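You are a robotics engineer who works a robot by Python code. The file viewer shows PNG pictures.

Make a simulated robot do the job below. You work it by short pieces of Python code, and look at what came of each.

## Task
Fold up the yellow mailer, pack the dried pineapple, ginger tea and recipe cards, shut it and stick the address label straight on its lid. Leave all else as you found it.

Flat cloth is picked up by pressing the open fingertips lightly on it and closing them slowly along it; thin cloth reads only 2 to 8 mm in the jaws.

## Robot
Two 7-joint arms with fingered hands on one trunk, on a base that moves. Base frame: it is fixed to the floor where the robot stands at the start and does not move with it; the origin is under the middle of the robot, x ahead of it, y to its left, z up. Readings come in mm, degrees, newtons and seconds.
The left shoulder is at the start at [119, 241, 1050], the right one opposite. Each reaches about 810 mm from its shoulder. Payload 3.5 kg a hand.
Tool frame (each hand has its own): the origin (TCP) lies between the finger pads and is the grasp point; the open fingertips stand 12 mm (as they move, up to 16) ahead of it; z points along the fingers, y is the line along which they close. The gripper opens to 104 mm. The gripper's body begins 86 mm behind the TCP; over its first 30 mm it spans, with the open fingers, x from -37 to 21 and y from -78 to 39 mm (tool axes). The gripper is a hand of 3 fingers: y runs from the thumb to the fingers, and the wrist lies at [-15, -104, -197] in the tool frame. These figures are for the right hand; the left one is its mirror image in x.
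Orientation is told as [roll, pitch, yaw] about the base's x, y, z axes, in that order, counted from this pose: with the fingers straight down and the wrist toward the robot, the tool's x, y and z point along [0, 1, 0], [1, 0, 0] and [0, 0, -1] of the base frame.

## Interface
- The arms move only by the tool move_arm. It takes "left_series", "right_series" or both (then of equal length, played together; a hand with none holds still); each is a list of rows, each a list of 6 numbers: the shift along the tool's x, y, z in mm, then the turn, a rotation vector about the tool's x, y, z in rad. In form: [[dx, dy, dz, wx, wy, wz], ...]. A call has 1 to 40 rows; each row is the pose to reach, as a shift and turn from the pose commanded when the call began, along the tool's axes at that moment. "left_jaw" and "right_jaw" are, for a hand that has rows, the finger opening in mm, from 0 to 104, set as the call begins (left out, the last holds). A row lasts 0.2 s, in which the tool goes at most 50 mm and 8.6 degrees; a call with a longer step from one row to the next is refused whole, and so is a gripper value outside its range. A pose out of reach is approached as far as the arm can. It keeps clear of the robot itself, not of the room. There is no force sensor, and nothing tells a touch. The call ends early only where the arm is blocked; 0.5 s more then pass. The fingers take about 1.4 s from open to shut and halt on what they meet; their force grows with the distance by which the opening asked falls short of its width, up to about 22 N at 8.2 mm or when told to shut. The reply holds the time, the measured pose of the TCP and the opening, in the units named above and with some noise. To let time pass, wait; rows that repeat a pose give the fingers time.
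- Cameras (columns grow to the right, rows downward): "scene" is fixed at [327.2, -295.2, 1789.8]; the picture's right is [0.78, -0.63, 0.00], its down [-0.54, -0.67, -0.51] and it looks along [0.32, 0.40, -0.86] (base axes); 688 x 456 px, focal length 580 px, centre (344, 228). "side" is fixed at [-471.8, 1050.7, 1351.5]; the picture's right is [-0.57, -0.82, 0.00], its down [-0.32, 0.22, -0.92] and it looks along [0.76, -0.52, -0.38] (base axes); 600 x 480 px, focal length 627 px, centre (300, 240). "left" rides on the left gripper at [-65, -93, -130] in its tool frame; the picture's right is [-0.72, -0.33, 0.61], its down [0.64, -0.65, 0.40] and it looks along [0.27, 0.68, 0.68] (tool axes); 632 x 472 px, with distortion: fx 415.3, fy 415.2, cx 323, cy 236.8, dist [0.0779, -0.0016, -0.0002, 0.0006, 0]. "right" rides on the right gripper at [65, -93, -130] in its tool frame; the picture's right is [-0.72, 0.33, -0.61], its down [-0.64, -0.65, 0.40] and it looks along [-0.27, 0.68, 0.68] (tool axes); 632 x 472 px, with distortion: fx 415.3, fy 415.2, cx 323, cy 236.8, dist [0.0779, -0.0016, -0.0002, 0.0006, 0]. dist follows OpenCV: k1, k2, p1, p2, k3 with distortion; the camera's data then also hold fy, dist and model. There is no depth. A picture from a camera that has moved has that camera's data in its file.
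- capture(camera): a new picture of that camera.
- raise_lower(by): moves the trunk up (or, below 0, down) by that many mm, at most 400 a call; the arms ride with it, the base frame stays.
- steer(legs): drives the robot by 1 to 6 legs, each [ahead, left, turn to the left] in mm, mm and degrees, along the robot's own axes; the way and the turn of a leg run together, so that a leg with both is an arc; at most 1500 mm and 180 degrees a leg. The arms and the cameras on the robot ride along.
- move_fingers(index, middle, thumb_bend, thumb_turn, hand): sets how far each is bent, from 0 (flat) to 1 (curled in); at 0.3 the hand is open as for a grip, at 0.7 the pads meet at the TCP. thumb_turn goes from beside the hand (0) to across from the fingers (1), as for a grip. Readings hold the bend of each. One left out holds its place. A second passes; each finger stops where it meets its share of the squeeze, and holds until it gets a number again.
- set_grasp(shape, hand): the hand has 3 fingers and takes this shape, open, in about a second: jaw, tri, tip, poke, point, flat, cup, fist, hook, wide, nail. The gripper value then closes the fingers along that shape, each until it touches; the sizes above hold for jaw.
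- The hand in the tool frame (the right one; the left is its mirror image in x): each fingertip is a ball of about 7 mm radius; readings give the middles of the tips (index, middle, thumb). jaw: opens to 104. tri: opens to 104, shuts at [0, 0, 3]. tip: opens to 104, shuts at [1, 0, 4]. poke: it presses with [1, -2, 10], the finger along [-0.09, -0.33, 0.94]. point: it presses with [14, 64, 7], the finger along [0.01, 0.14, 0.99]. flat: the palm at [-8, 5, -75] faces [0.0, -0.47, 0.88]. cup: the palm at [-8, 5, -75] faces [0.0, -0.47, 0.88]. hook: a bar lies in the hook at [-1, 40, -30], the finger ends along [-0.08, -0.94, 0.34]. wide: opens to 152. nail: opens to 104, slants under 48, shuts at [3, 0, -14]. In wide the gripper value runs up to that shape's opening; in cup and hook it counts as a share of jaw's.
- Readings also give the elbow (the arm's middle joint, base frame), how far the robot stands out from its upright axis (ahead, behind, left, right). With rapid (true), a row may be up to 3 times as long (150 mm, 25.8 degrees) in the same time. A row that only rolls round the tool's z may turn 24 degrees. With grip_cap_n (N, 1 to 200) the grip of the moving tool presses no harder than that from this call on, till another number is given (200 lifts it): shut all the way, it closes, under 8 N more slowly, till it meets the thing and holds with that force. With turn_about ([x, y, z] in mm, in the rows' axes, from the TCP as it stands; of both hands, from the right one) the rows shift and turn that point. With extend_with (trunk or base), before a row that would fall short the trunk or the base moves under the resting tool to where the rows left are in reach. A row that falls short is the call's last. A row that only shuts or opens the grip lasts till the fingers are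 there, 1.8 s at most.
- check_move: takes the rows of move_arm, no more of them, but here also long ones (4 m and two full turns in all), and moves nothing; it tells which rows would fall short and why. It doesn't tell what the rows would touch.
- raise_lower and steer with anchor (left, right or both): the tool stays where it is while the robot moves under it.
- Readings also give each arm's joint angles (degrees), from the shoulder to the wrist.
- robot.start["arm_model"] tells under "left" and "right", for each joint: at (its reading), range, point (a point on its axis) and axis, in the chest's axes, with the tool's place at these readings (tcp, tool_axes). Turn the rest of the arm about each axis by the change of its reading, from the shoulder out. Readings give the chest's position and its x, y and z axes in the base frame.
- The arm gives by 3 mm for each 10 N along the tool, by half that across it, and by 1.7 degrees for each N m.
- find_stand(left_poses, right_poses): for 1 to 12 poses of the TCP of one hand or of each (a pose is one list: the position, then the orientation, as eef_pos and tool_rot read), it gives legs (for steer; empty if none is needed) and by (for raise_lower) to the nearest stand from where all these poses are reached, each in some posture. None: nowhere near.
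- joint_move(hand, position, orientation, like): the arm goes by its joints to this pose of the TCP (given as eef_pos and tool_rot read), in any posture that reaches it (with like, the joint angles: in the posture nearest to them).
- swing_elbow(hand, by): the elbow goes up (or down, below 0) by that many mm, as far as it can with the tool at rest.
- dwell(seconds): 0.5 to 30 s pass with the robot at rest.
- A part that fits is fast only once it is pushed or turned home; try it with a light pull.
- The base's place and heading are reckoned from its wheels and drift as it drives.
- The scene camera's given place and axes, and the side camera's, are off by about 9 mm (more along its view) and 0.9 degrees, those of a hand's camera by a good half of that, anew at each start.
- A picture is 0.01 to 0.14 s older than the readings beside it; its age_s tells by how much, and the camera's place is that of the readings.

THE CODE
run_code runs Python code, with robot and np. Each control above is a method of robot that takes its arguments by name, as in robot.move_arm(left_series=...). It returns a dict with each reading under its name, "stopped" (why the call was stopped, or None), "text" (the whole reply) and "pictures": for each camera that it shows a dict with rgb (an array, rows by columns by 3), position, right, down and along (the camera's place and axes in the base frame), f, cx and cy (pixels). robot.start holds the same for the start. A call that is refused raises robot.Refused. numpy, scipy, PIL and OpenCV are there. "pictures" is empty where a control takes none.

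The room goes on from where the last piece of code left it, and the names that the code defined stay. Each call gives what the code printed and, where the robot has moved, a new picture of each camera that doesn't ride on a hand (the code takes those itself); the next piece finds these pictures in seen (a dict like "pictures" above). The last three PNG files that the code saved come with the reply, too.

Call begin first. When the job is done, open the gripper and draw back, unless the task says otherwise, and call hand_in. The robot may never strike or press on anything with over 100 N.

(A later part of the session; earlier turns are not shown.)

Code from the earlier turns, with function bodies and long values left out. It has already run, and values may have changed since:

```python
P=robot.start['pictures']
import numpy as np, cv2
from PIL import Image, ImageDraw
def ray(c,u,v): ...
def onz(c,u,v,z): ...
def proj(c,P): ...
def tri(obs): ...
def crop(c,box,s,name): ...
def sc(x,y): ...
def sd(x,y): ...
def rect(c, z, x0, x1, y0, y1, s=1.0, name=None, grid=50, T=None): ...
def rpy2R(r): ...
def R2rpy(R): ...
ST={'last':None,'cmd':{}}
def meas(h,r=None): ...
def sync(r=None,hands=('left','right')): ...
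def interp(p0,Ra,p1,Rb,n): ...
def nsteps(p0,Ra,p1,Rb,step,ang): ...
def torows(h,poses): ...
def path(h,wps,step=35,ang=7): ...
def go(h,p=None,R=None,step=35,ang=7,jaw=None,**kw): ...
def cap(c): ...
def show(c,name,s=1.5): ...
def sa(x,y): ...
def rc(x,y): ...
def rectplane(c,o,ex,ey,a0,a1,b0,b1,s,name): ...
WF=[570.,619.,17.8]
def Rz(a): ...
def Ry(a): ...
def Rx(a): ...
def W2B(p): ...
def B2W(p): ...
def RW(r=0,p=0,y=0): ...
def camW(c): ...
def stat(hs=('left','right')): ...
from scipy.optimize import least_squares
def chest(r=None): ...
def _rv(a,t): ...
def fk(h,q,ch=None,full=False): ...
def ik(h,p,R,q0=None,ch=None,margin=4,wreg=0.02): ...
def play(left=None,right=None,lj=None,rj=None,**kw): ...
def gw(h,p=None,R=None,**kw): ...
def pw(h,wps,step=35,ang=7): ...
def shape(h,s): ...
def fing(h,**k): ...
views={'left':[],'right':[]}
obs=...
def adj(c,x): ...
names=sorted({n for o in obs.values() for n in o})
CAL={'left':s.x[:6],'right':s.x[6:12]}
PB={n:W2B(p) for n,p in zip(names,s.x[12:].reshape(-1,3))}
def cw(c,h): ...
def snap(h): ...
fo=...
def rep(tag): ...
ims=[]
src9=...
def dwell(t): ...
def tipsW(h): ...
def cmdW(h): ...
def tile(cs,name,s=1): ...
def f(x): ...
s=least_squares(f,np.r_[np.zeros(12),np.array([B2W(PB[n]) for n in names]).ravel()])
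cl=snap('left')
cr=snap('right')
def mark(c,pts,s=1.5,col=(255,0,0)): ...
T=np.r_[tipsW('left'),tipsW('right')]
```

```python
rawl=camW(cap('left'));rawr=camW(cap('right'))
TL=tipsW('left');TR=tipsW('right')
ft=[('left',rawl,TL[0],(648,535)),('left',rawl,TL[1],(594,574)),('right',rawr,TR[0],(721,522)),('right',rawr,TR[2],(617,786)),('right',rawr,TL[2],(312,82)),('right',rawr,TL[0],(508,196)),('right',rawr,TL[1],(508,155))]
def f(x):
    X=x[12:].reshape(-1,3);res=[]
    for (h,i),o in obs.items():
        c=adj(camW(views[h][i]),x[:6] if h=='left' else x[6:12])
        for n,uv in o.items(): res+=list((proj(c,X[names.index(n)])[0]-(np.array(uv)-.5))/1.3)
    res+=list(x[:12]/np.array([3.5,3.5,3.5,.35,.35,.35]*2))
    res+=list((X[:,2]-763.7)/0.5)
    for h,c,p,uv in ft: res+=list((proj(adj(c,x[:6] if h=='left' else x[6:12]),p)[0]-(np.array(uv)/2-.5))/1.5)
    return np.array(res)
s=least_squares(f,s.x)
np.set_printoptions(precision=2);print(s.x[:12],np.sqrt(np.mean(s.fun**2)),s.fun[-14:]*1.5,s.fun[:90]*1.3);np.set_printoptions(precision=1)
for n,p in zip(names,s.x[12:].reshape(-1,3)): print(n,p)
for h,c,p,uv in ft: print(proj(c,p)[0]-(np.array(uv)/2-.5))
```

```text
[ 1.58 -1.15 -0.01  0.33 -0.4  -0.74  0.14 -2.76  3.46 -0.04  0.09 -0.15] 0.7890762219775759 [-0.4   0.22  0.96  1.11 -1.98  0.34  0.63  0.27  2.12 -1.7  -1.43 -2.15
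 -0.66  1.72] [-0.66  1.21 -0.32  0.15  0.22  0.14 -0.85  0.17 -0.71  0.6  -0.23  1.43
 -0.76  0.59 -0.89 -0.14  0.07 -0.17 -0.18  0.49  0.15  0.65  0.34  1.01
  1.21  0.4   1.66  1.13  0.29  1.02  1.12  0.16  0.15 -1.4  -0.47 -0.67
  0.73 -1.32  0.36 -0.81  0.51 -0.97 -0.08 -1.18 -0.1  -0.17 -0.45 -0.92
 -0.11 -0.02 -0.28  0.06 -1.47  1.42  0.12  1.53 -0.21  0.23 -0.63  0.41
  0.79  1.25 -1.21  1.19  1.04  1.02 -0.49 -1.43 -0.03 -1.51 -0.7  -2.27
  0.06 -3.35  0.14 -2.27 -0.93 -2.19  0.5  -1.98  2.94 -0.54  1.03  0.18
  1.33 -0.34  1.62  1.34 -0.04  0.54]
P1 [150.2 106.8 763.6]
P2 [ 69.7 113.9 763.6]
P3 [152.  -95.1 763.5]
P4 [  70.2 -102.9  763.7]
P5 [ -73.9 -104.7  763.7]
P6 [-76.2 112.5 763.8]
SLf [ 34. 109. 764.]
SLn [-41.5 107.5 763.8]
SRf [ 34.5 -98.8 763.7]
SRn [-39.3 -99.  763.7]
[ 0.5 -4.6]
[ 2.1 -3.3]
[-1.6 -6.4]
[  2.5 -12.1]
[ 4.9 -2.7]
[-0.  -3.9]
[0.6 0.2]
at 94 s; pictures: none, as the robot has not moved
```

```python
CAL['left']=s.x[:6];CAL['right']=s.x[6:12]
PB={n:W2B(p) for n,p in zip(names,s.x[12:].reshape(-1,3))}
cB=np.mean([PB[n] for n in('P2','P4','P5','P6')],0);WF[:]=[float(cB[0]),float(cB[1]),18.4]
print(WF,{n:B2W(p) for n,p in PB.items()})
for k,o in fo.items():
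    def f(x):
        c=adj(camW(P[k]),x);return np.r_[np.concatenate([proj(c,B2W(PB[n]))[0]-np.array(v[1:]) for n,v in o.items()])/0.6,x/np.array([10,10,10,.7,.7,.7])]
    s2=least_squares(f,np.zeros(6));CAL[k]=s2.x;print(k,s2.x,np.abs(s2.fun[:-6]).max())
gw('right',[-120,-330,1000],RW());stat(['right'])
q=np.array(ST['last']['right_joint angles']);q[4]+=180;q[5]*=-1;q[6]+=180
r=robot.joint_move(hand='right',position=list(W2B([-120,-330,1000])),orientation=list(R2rpy(RW())),like=list(q));sync(r,['right']);stat()
```

```text
[568.4665531984496, 604.6006979752483, 18.4] {'P1': array([153.6, 100.7, 763.6]), 'P2': array([ 73.2, 108.6, 763.6]), 'P3': array([ 153.7, -101.2,  763.5]), 'P4': array([  71.8, -108.3,  763.7]), 'P5': array([ -72.3, -108.8,  763.7]), 'P6': array([-72.7, 108.4, 763.8]), 'SLf': array([ 37.4, 104. , 764. ]), 'SLn': array([-38. , 103.1, 763.8]), 'SRf': array([  36.2, -103.8,  763.7]), 'SRn': array([ -37.7, -103.4,  763.7])}
scene [-3.6  7.4  7.  -0.3  0.4 -0.3] 1.1132448549696505
side [ 8.1 -2.9  4.9 -0.   0.1  0.3] 0.8642703777067122
right W [-118.  -329.7  999.4] rpy [ 0.1 -0.2 -0. ] err [ 2.   0.3 -0.6] w 45.7 tips [ -88.9 -328.6 1014. ] [-121.9 -339.4 1046.7] [-149.1 -328.9 1014.1] q [  69.   79.  -60.  126. -120.   68. -131.] elb [-442. -519. 1178.]
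left W [ 12.5  49.9 774.7] rpy [  0.1   0.1 -60.5] err [-0.5 -0.3  2.7] w 49.9 tips [ 23.5  19.7 771.7] [ 38.1  27.6 770.3] [ -3.5  78.8 772. ] q [ 58.  12. -57.  55.  65. -52. -34.] elb [-264.  283. 1024.]
right W [-121.1 -329.   999.5] rpy [-0.1 -0.1 -0. ] err [0. 0. 0.] w 45.7 tips [ -92.  -327.9 1014. ] [-125.  -338.5 1046.8] [-152.2 -328.2 1014.2] q [ 68.  79. -59. 127.  60. -69.  49.] elb [-440. -520. 1174.]
at 102 s; pictures: scene, side
```

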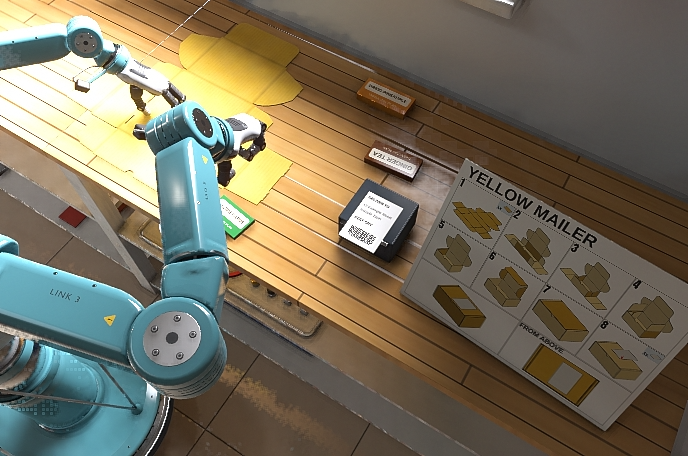

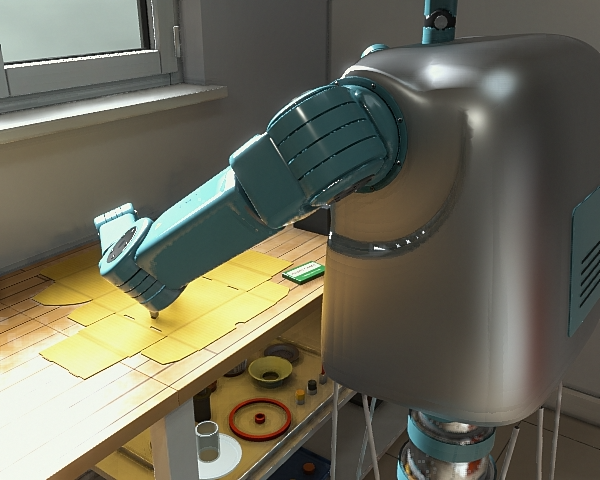

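```python
gw('right',[-141,-55,830],RW(0,0,0))
fing('right',index=0.05);stat(['right']);print(ST['last']['right_fingertips'],ST['last']['right_bend'])
gw('right',[-141,-55,778],step=20)
for z in np.arange(775,760,-1.0):
    gw('right',[-141,-55,z]);t=tipsW('right');e=B2W(meas('right')[0])[2]-z;print(z,round(e,1),t[2],ST['last']['right_fingertips'][2],ST['last']['right_tool_rot'])
    if e>1.8: break
cr=snap('right');mark(cr,tipsW('right'),2).save('b.png')
```

```text
right W [-141.   -56.2  831.1] rpy [-0.1  0.   0.1] err [-0.  -1.2  1.1] w 67.3 tips [-89.9 -48.6 839.3] [-144.8  -65.7  878.4] [-172.1  -55.4  845.9] q [ 54.  27. -79. 116.  14. -90.  79.] elb [-305. -342. 1021.]
[[7.5, 51.1, -8.2], [-9.6, -3.8, -47.3], [0.8, -31.1, -14.8]] [0.4, 0.93, 0.4, 1.0]
775.0 1.0 [-171.2  -53.5  790.8] [0.8, -31.1, -14.8] [0.0, 0.0, 18.5]
774.0 1.2 [-171.6  -55.2  789.9] [0.8, -31.1, -14.8] [0.0, -0.1, 18.5]
773.0 0.2 [-171.5  -54.6  788. ] [0.8, -31.1, -14.8] [0.0, 0.0, 18.5]
772.0 1.1 [-171.7  -54.2  787.9] [0.8, -31.1, -14.8] [-0.1, 0.0, 18.5]
771.0 0.4 [-171.5  -54.6  786.2] [0.8, -31.1, -14.8] [0.0, 0.0, 18.5]
770.0 0.6 [-171.5  -54.2  785.4] [0.8, -31.1, -14.8] [-0.1, 0.0, 18.5]
769.0 1.2 [-171.   -53.7  785. ] [0.8, -31.1, -14.8] [-0.1, 0.0, 18.5]
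768.0 0.9 [-170.7  -53.8  783.7] [0.8, -31.1, -14.8] [-0.1, 0.0, 18.5]
767.0 2.0 [-171.1  -53.5  783.8] [0.8, -31.1, -14.8] [-0.1, 0.0, 18.5]
at 113 s; pictures: scene, side, b.png
```

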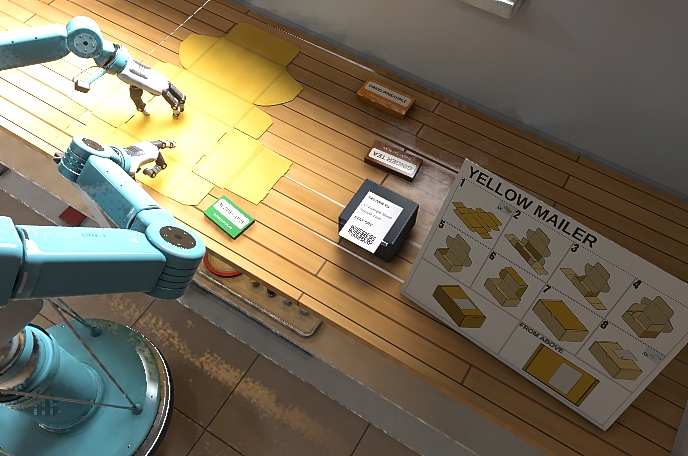

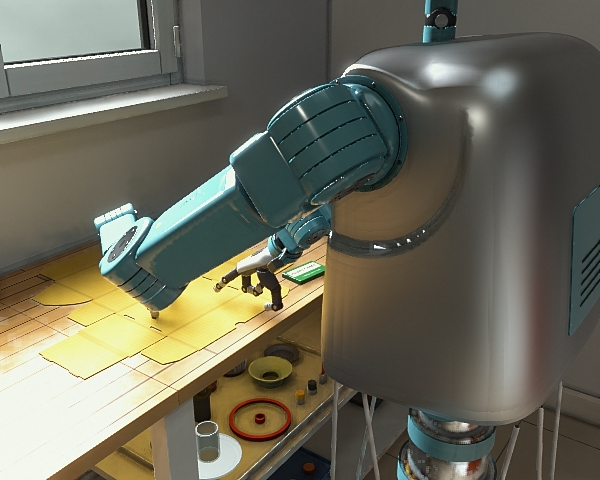

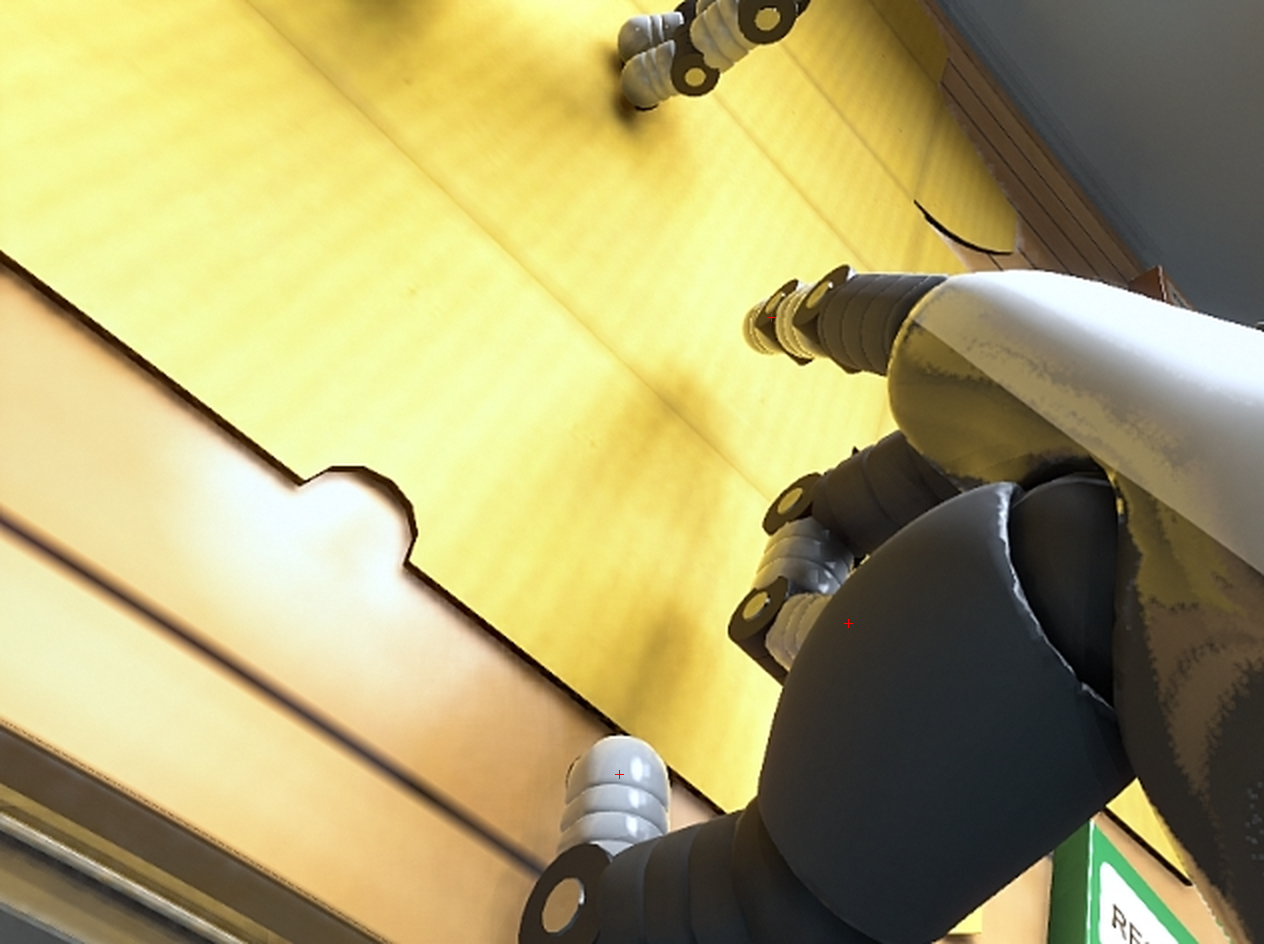

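```python
print(ST['last']['right_fingertips'],ST['last']['right_bend'])
for z in np.arange(762,749,-1.0):
    gw('right',[-141,-55,z]);t=tipsW('right');e=B2W(meas('right')[0])[2]-z;print(z,round(e,1),t[2],ST['last']['right_fingertips'][2],ST['last']['right_tool_rot'])
    if e>2.6: break
cr=snap('right');mark(cr,tipsW('right'),2).save('b.png')
```

```text
[[10.2, 91.1, -19.2], [-9.6, -3.8, -47.3], [0.8, -31.1, -14.8]] [0.05, 0.93, 0.4, 1.0]
762.0 1.2 [-171.5  -54.8  778. ] [0.8, -31.1, -14.8] [0.0, 0.0, 18.5]
761.0 1.8 [-172.   -54.7  777.5] [0.8, -31.1, -14.8] [0.0, -0.1, 18.5]
760.0 1.6 [-171.4  -54.3  776.4] [0.8, -31.1, -14.8] [0.0, 0.0, 18.5]
759.0 2.0 [-171.   -55.5  775.7] [0.8, -31.1, -14.8] [-0.1, -0.1, 18.5]
758.0 0.8 [-172.2  -53.7  773.5] [0.8, -31.1, -14.8] [0.0, -0.1, 18.5]
757.0 0.7 [-170.6  -54.9  772.5] [0.8, -31.1, -14.8] [-0.1, 0.0, 18.5]
756.0 1.2 [-170.4  -54.7  771.9] [0.8, -31.1, -14.8] [-0.1, -0.1, 18.5]
755.0 0.8 [-170.1  -54.9  770.6] [0.8, -31.1, -14.8] [-0.1, 0.0, 18.5]
754.0 0.9 [-172.1  -55.7  769.7] [0.8, -31.1, -14.8] [-0.1, 0.0, 18.5]
753.0 0.4 [-171.   -53.8  768.2] [0.8, -31.1, -14.8] [0.0, 0.0, 18.5]
752.0 1.2 [-171.4  -53.3  768. ] [0.8, -31.1, -14.8] [-0.1, 0.0, 18.5]
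751.0 2.0 [-169.1  -54.1  768.4] [1.5, -29.7, -15.4] [0.0, 0.0, 18.5]
750.0 3.0 [-170.2  -54.8  767.8] [0.6, -30.9, -14.8] [0.0, 0.0, 18.5]
at 121 s; pictures: scene, side, b.png
```

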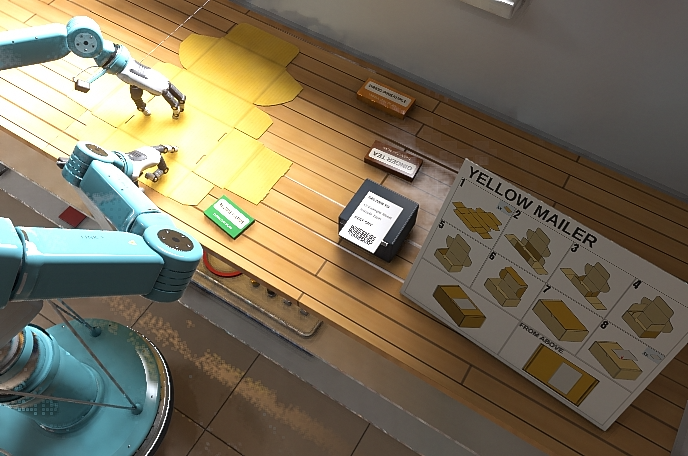

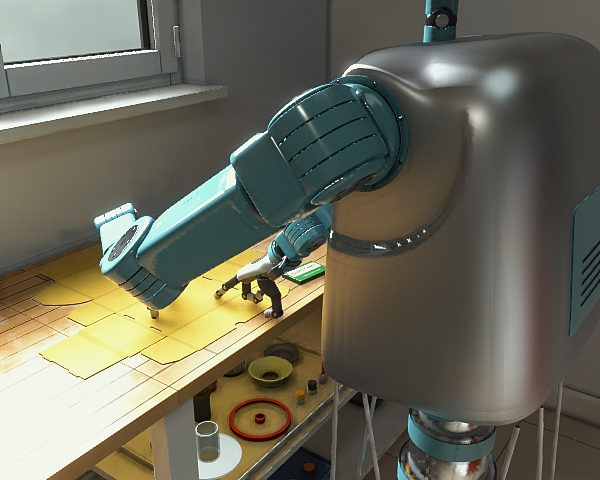

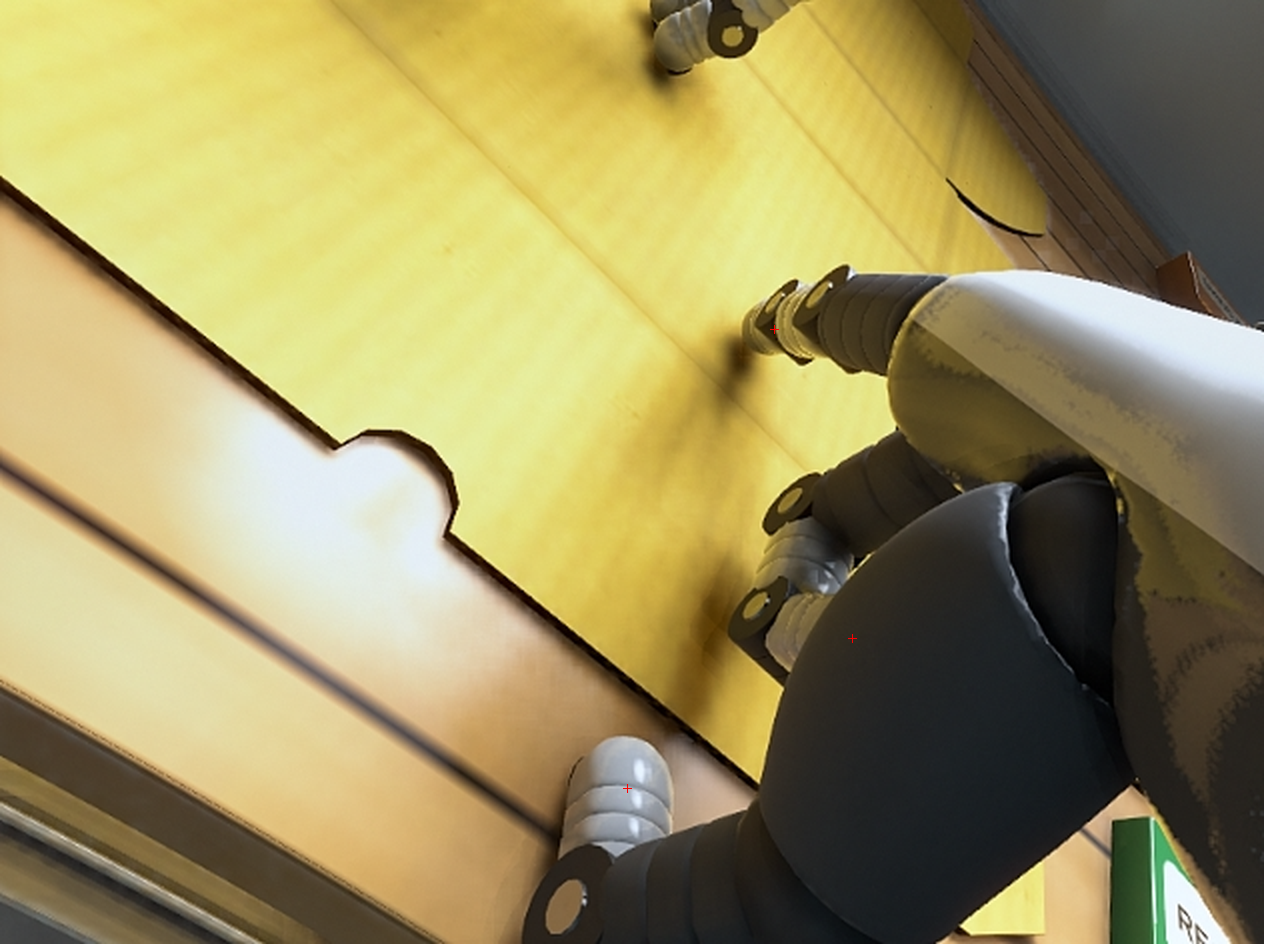

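```python
gw('right',[-141,-55,751.5])
ims=[]
for u in (-130,-124,-118,-112):
    gw('right',[u,-55,751.5],step=3);stat(['right']);ims.append(snap('right'))
tile(ims,'a.png')
```

```text
right W [-129.6  -56.2  753.8] rpy [-0.3  0.   0.1] err [ 0.4 -1.2  2.3] w 107.1 tips [-38.5 -45.7 772.9] [-133.4  -65.5  801.1] [-160.5  -55.5  768.6] q [ 49.  25. -83. 102.   8. -78.  81.] elb [-321. -332.  997.]
right W [-122.7  -55.6  753.9] rpy [-0.3  0.1  0.1] err [ 1.3 -0.6  2.4] w 107.6 tips [-31.6 -45.2 772.9] [-126.4  -65.   801.3] [-153.6  -55.   768.8] q [ 49.  24. -82. 101.   9. -77.  80.] elb [-317. -331.  996.]
right W [-119.5  -54.3  753.8] rpy [-0.1  0.3  0.2] err [-1.5  0.7  2.3] w 109.0 tips [-28.4 -43.8 772.5] [-123.1  -63.9  801.1] [-151.9  -53.   767.7] q [ 50.  24. -82. 100.   9. -76.  80.] elb [-319. -331.  995.]
right W [-113.6  -54.9  754.1] rpy [-0.2  0.3  0.2] err [-1.6  0.1  2.6] w 109.1 tips [-22.5 -44.4 772.8] [-117.1  -64.4  801.5] [-146.   -53.6  768. ] q [ 51.  24. -83.  99.  10. -76.  80.] elb [-313. -328.  998.]
at 125 s; pictures: scene, side, a.png
```

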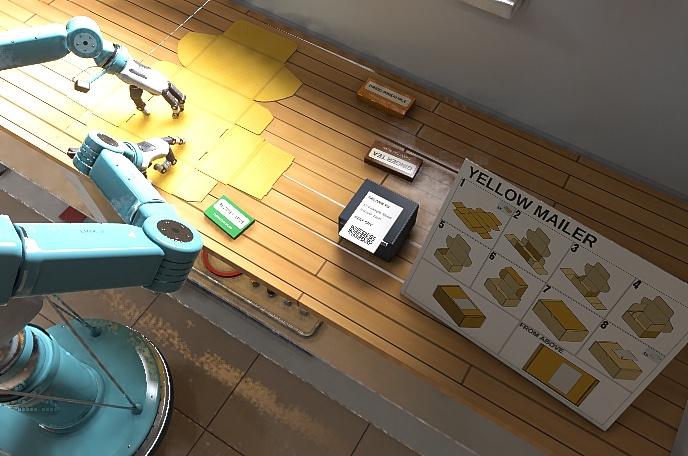

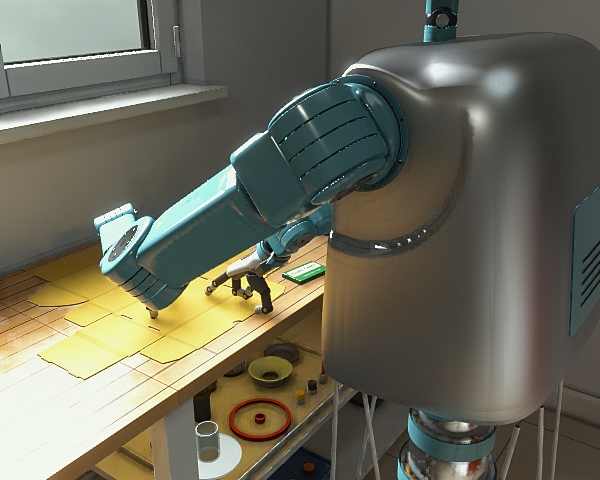

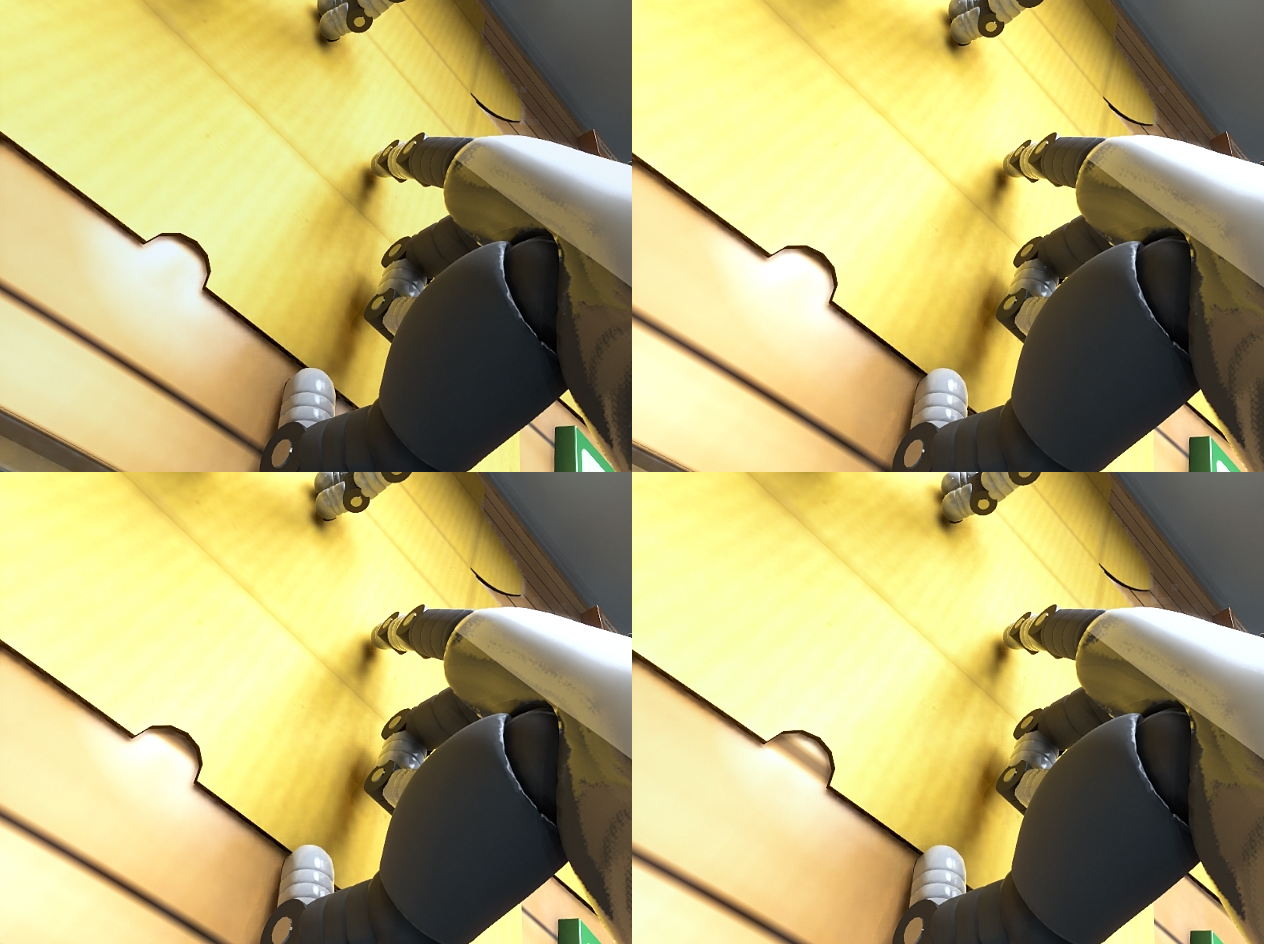

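```python
ims=[]
for u,z in ((-112,755),(-111.5,759),(-111,764),(-110,770)):
    gw('right',[u,-55,z],step=2);stat(['right']);ims.append(snap('right'))
tile(ims,'a.png')
```

```text
right W [-112.4  -55.5  755.4] rpy [-0.2  0.1  0.1] err [-0.4 -0.5  0.4] w 109.0 tips [-21.3 -45.1 774.4] [-116.1  -65.   802.7] [-144.8  -54.2  769.2] q [ 51.  24. -83.  99.  10. -76.  80.] elb [-316. -328.  998.]
right W [-113.4  -54.8  758. ] rpy [-0.2  0.1  0.1] err [-1.9  0.2 -1. ] w 108.7 tips [-22.3 -44.4 777. ] [-117.1  -64.3  805.3] [-145.7  -53.4  771.8] q [ 51.  24. -82. 100.  10. -76.  80.] elb [-313. -329.  999.]
right W [-109.8  -54.2  764.9] rpy [-0.1 -0.1  0.1] err [1.2 0.8 0.9] w 107.4 tips [-18.7 -43.8 784.2] [-113.7  -63.7  812.2] [-140.8  -53.3  779.8] q [ 52.  24. -82. 100.  11. -77.  79.] elb [-313. -328. 1002.]
right W [-109.3  -56.3  771.1] rpy [-0.1 -0.1  0.1] err [ 0.7 -1.3  1.1] w 107.4 tips [-18.3 -45.9 790.4] [-113.2  -65.8  818.4] [-140.3  -55.4  786. ] q [ 52.  24. -82. 101.  12. -78.  79.] elb [-311. -333. 1003.]
at 129 s; pictures: scene, side, a.png
```

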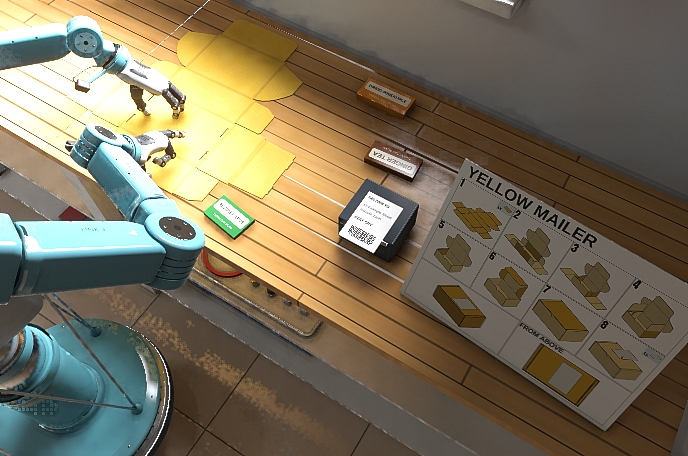

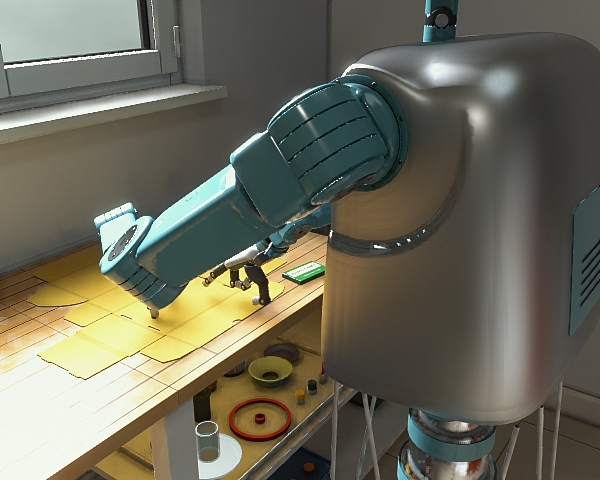

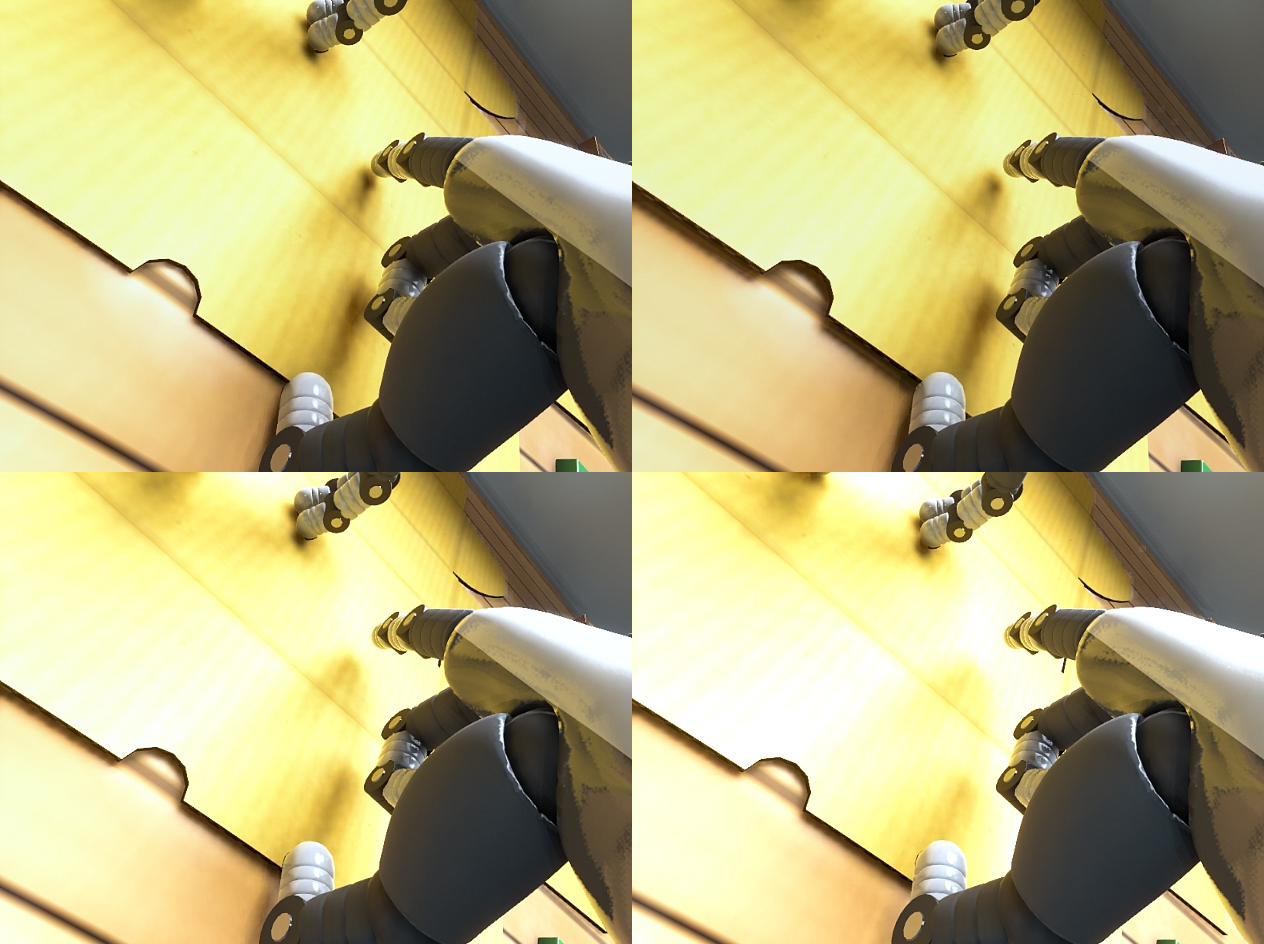

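```python
src10='''
ZC=763.0
def _m(pts,s): return [(u,v*s) for u,v in pts]
PAN={'B':(None,None,None,[(-71,-110.5),(71,-110.5),(71,110.5),(-71,110.5)]),
'F':('B',(-71,0),(0,1),[(-71,-108),(-152,-108),(-152,108),(-71,108)]),
'K':('B',(71,0),(0,-1),[(71,-108),(152,-108),(152,108),(71,108)]),
'Ld':('K',(152,0),(0,-1),[(152,-99),(291,-99),(291,99),(152,99)]),
'T':('Ld',(291,0),(0,-1),[(291,-95),(350,-95),(366,-78),(366,78),(350,95),(291,95)])}
for s_,n_ in((1,'L'),(-1,'R')):
    PAN['F'+n_]=('F',(0,108*s_),(s_,0),_m([(-73,108),(-73,174),(-134,174),(-147,150),(-150,108)],s_))
    PAN['K'+n_]=('K',(0,108*s_),(s_,0),_m([(73,108),(73,174),(134,174),(147,150),(150,108)],s_))
    PAN['S'+n_]=('B',(0,110.5*s_),(s_,0),_m([(-72,110.5),(-72,192),(72,192),(72,110.5)],s_))
    PAN['P'+n_]=('S'+n_,(0,192*s_),(s_,0),_m([(-68,192),(-68,199),(68,199),(68,192)],s_))
    PAN['I'+n_]=('P'+n_,(0,199*s_),(s_,0),_m([(-68,199),(-65,277.5),(65,277.5),(68,199)],s_))
    PAN['D'+n_]=('Ld',(0,99*s_),(s_,0),_m([(154,99),(160,120),(172,140),(190,158),(211,172),(259,172),(286,99)],s_))
BOX={'u':0.,'v':0.,'yaw':0.,'z':0.,'pitch':0.,'roll':0.}
for k_ in PAN:
    if k_!='B': BOX[k_]=0.
def ptf(n,b=None):
    b=b or BOX
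    if n=='B': return Rz(b['yaw'])@Ry(b['pitch'])@Rx(b['roll']),np.array([b['u'],b['v'],ZC+b['z']])
    par,o,a,_=PAN[n];R,t=ptf(par,b);o=np.array([*o,0.]);Ri=_rv(np.array([*a,0.]),np.radians(b[n]))
    return R@Ri,t+R@(o-Ri@o)
def bp(n,u,v,w=0,b=None):
    R,t=ptf(n,b);return R@np.array([u,v,w],float)+t
def overlay(c,s=1.5,b=None,box=None,pts=None,draw=True):
    im=Image.fromarray(c['rgb']);box=box or (0,0,im.width,im.height);im=im.crop(box)
    im=im.resize((int(im.width*s),int(im.height*s)),Image.LANCZOS);d=ImageDraw.Draw(im,'RGBA')
    def seg(A,Bq,col):
        Q=A+(Bq-A)*np.linspace(0,1,8)[:,None];zz=(Q-c['position'])@c['along']
        pp=(proj(c,Q)+.5-np.array(box[:2]))*s
        for i in range(7):
            if min(zz[i:i+2])>25 and np.abs(pp[i:i+2]).max()<3000: d.line([tuple(pp[i]),tuple(pp[i+1])],fill=col)
    if draw:
        for n,(_,_,_,pl) in PAN.items():
            Q=[bp(n,u,v,0,b) for u,v in pl]
            for i in range(len(Q)): seg(Q[i-1],Q[i],(0,0,255,170))
        for su in(1,-1):
            for sv in (1,-1): seg(bp('B',23*su,104*sv,0,b),bp('B',51*su,104*sv,0,b),(255,0,0,200))
    if pts is not None:
        for p in proj(c,pts):
            x,y=(p+.5-np.array(box[:2]))*s;d.line([(x-4,y),(x+4,y)],fill=(255,0,0,255));d.line([(x,y-4),(x,y+4)],fill=(255,0,0,255))
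    return im
def fit(obs,free,update=True):
    # obs: (cam,(panel,u,v),(px,py))
    def mk(x):
        b=dict(BOX);b.update(dict(zip(free,x)));return b
    x0=np.array([BOX[k] for k in free],float)
    def f(x):
        b=mk(x);return np.r_[np.concatenate([proj(c,bp(*p,b=b))[0]+.5-np.array(uv) for c,p,uv in obs]),0.01*(x-x0)]
    s=least_squares(f,x0);print({k:round(float(v),1) for k,v in zip(free,s.x)},'res',s.fun[:-len(free)].round(1))
    if update: BOX.update({k:float(v) for k,v in zip(free,s.x)})
def fx(k): return cw(cap(k),k)
'''
exec(src10);open('lib.py','a').write(src10)
gw('right',[-130,-55,880],step=20);fing('right',index=0.9);dwell(2)
cr=snap('right');overlay(cr,2).save('a.png');stat()
print(ST['last']['right_fingertips'])
```

```text
left W [ 13.4  48.3 774.8] rpy [  0.   -0.2 -60.6] err [ 0.4 -1.8  2.8] w 50.2 tips [ 24.2  17.5 771.1] [ 38.7  25.9 771.2] [ -2.9  77.  771.1] q [ 57.  12. -57.  54.  66. -51. -34.] elb [-264.  287. 1021.]
right W [-130.1  -56.2  880.2] rpy [-0.1 -0.1  0.2] err [-0.1 -1.2  0.2] w 2.6 tips [-146.5  -52.3  903.9] [-133.9  -65.8  927.5] [-161.1  -55.4  895.1] q [ 60.  27. -76. 119.  22. -96.  78.] elb [-290. -345. 1036.]
[[3.9, -16.4, -23.7], [-9.6, -3.8, -47.3], [0.9, -31.0, -15.0]]
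at 134 s; pictures: scene, side, a.png
```

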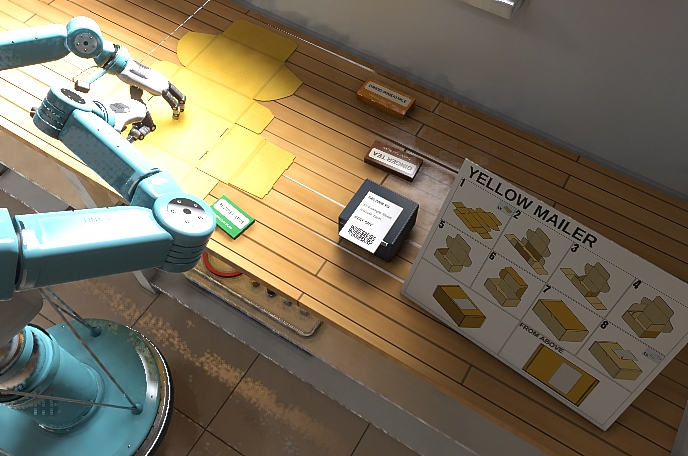

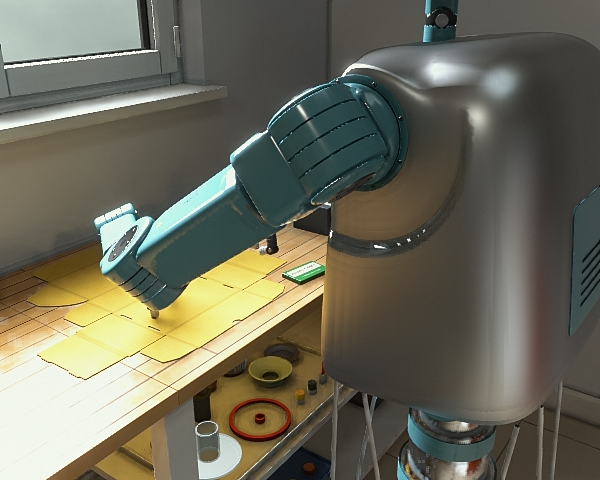

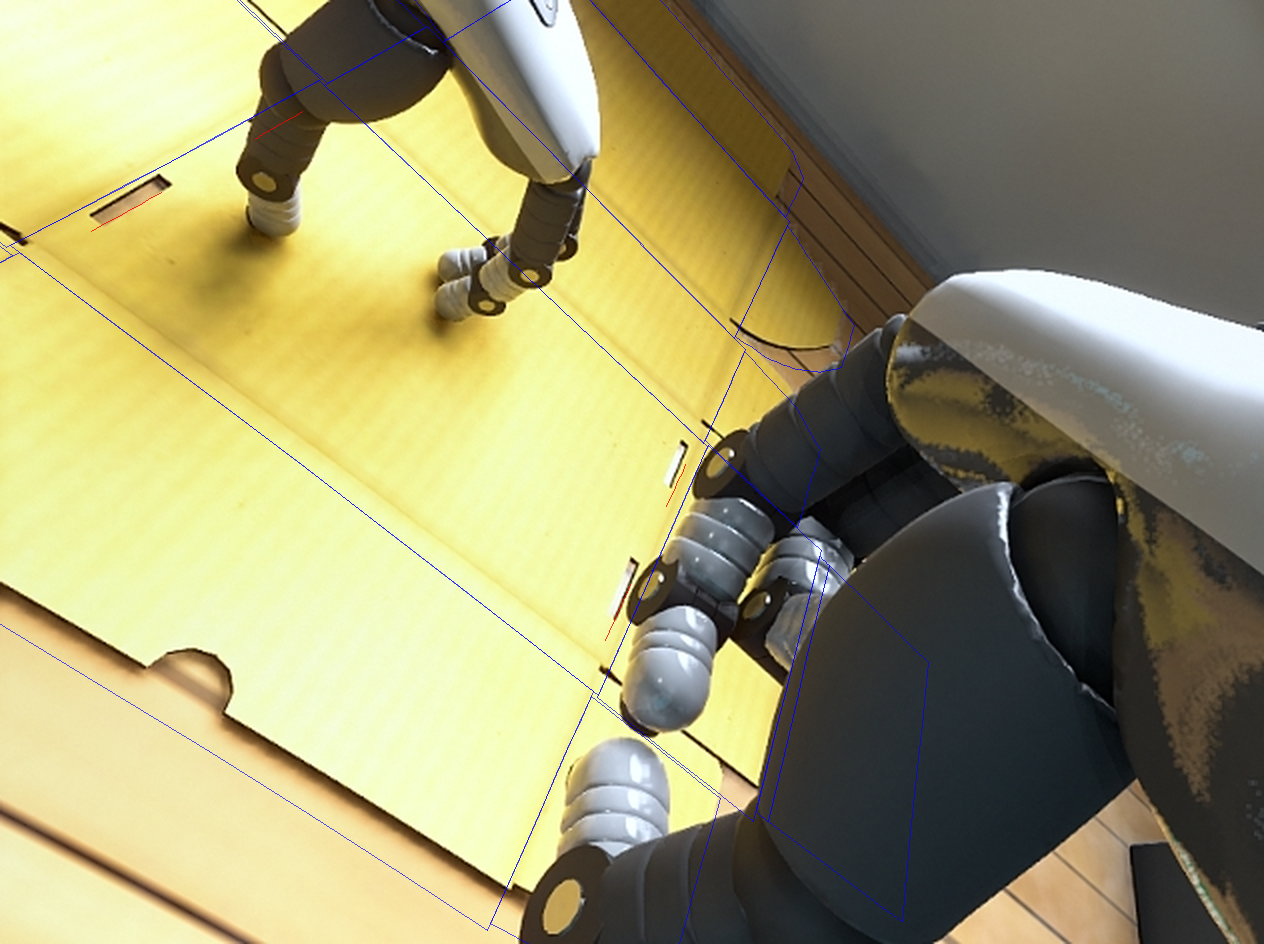

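```python
h2=lambda x,y,s=2:(x/s,y/s)
fit([(cr,('B',-37,104),h2(130,198)),(cr,('B',-37,-104),h2(623,590)),(cr,('B',37,-104),h2(676,463)),(cr,('F',-152,-108),h2(511,886)),(cr,('K',153,-101),h2(731,319))],['u','v','yaw','F'])
fing('right',index=0.05);dwell(3.5)
src11='''
def RB(r=0,p=0,y=0): return RW(r,p,y+BOX['yaw'])
def tcp_for(tipW,tipT,R): return W2B(tipW)-R@np.array(tipT,float)
def tpath(h,tipT,wps,step=35,ang=7):
    # waypoints of a point tipT (tool frame) given in W
    p,R=ST['cmd'][h];tipT=np.array(tipT,float);t=p+R@tipT;out=[]
    for w in wps:
        t1=t if w[0] is None else W2B(w[0]);R1=R if w[1] is None else w[1]
        n=max(nsteps(t,R,t1,R1,w[2] if len(w)>2 else step,ang),nsteps(t-R@tipT,R,t1-R1@tipT,R1,45,8))
        out+=[(a-Rk@tipT,Rk) for a,Rk in interp(t,R,t1,R1,n)];t,R=t1,R1
    return out
def tgo(h,tipT,wps,step=35,ang=7,jaw=None,**kw): return play(**{h:tpath(h,tipT,wps,step,ang),h[0]+'j':jaw},**kw)
def bw(u,v,z): 
    p=Rz(BOX['yaw'])@np.array([u,v,0.])+np.array([BOX['u'],BOX['v'],0]);p[2]=z;return p
'''
exec(src11);open('lib.py','a').write(src11)
TH=[0.9,-31,-15]
tgo('right',TH,[(bw(-166,-35,800),RB()),(bw(-166,-35,766.5),None,10),(bw(-156,-35,766.5),None,4),(bw(-151,-35,766.5),None,2)]);stat(['right'])
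ims=[snap('right')]
for u,z in((-147,775),(-142,785),(-134,797)):
    tgo('right',TH,[(bw(u,-35,z),None,2.5)]);stat(['right']);ims.append(snap('right'))
tile(ims,'a.png')
```

```text
{'u': 7.9, 'v': 4.1, 'yaw': 1.5, 'F': 3.1} res [ 0.4 -0.7 -0.4 -2.  -0.3 -0.3  0.5  1.9  0.5  0. ]
right W [-114.5  -34.4  754.2] rpy [0.2 0.1 1.7] err [-3.3  0.4  2.7] w 108.3 tips [-23.7 -20.7 771.8] [-117.9  -44.3  801.5] [-147.3  -34.6  768.5] q [ 52.  21. -84.  97.  10. -75.  80.] elb [-308. -312.  998.]
right W [-109.2  -34.8  759.9] rpy [0.1 0.  1.5] err [-2.1 -0.  -0.1] w 108.7 tips [-18.5 -21.3 777.6] [-112.8  -44.6  807.2] [-142.   -34.9  774.1] q [ 52.  21. -83.  97.  11. -76.  79.] elb [-307. -314.  998.]
right W [-101.4  -35.9  770.9] rpy [ 0.2 -0.1  1.5] err [ 0.8 -1.3  0.9] w 107.6 tips [-10.6 -22.5 788.8] [-105.   -45.8  818.2] [-132.9  -35.9  785.5] q [ 53.  21. -82.  98.  12. -76.  78.] elb [-305. -313. 1002.]
right W [-92.6 -36.  782.5] rpy [ 0.2 -0.1  1.5] err [ 1.6 -1.6  0.5] w 107.6 tips [ -1.8 -22.6 800.4] [-96.2 -45.9 829.8] [-124.1  -36.   797.1] q [ 55.  21. -81.  98.  14. -77.  77.] elb [-298. -315. 1008.]
at 147 s; pictures: scene, side, a.png
```

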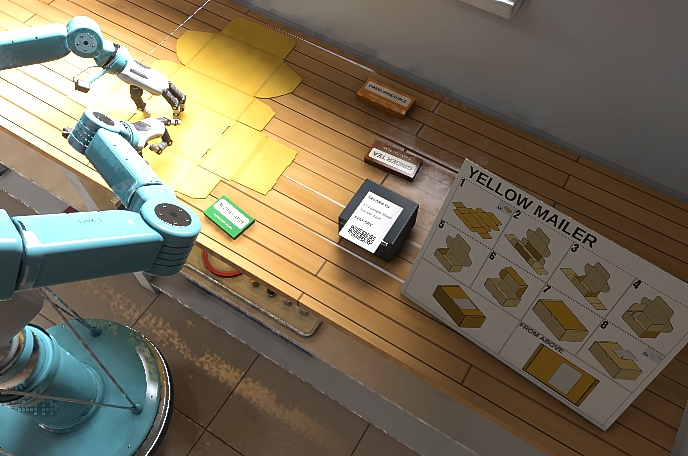

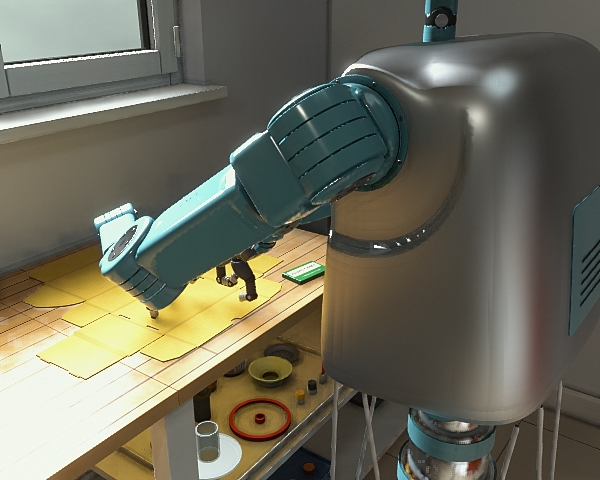

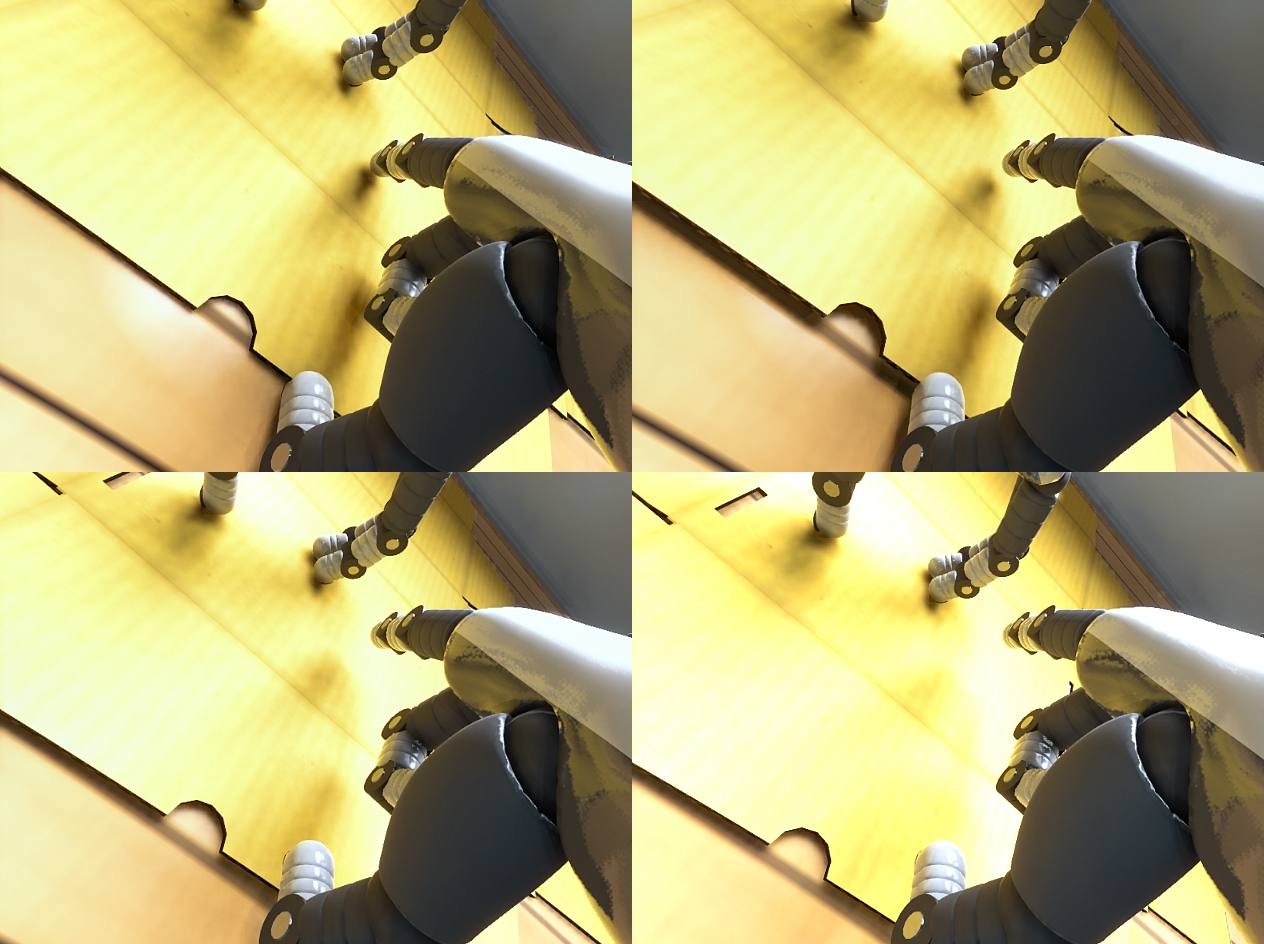

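```python
gw('left',[13,50,800],step=10)
play(left=pw('left',[([-60,90,880],RW(-35,0,-50))]),right=pw('right',[([-20,-30,830],RW(0,0,20))]))
shape('right','nail');dwell(1.5)
ims=[]
for j in (72,62,54,40):
    gw('right',jaw=j);dwell(0.5);rep(j)
stat()
ct=proj(ims[0],B2W(meas('right')[0])+[0,0,20])[0];print(ct)
bx=(int(ct[0]-110),int(ct[1]-75),int(ct[0]+110),int(ct[1]+75))
tile([overlay(c,3.2,box=bx,draw=False) for c in ims],'a.png');show(ims[0],'b.png')
```

```text
72 71.6 [0.42, 0.93, 0.42, 1.0] [[0.5, 42.7, 3.6], [-9.6, -3.8, -47.3], [-0.4, -43.8, 2.9]]
62 61.4 [0.49, 0.93, 0.38, 1.0] [[-0.3, 38.2, -4.1], [-8.9, -4.4, -47.0], [-1.4, -39.0, -3.4]]
54 54.1 [0.55, 0.93, 0.38, 1.0] [[1.3, 33.8, -9.4], [-8.7, -3.9, -48.4], [0.2, -35.3, -10.9]]
40 41.1 [0.64, 0.93, 0.43, 1.0] [[1.3, 27.1, -13.7], [-8.7, -3.9, -48.4], [1.6, -28.6, -14.8]]
left W [-60.1  91.  879.9] rpy [-34.8   0.  -50.1] err [-0.1  1.  -0.1] w 50.0 tips [-45.2  61.9 879.2] [-34.3  70.9 870.6] [-82.7 115.1 877.6] q [ 53.  26. -43.  72.  89. -72. -15.] elb [-288.  364. 1021.]
right W [-17.8 -29.9 831.9] rpy [-0.1  0.1 19.9] err [2.2 0.1 1.9] w 41.1 tips [  7.2 -19.4 845.6] [-18.5 -39.3 880.3] [-45.2 -38.1 846.7] q [ 66.  21. -80.  86.  34. -61.  51.] elb [-264. -313. 1056.]
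[334.3 185.7]
at 159 s; pictures: scene, side, a.png, b.png
```

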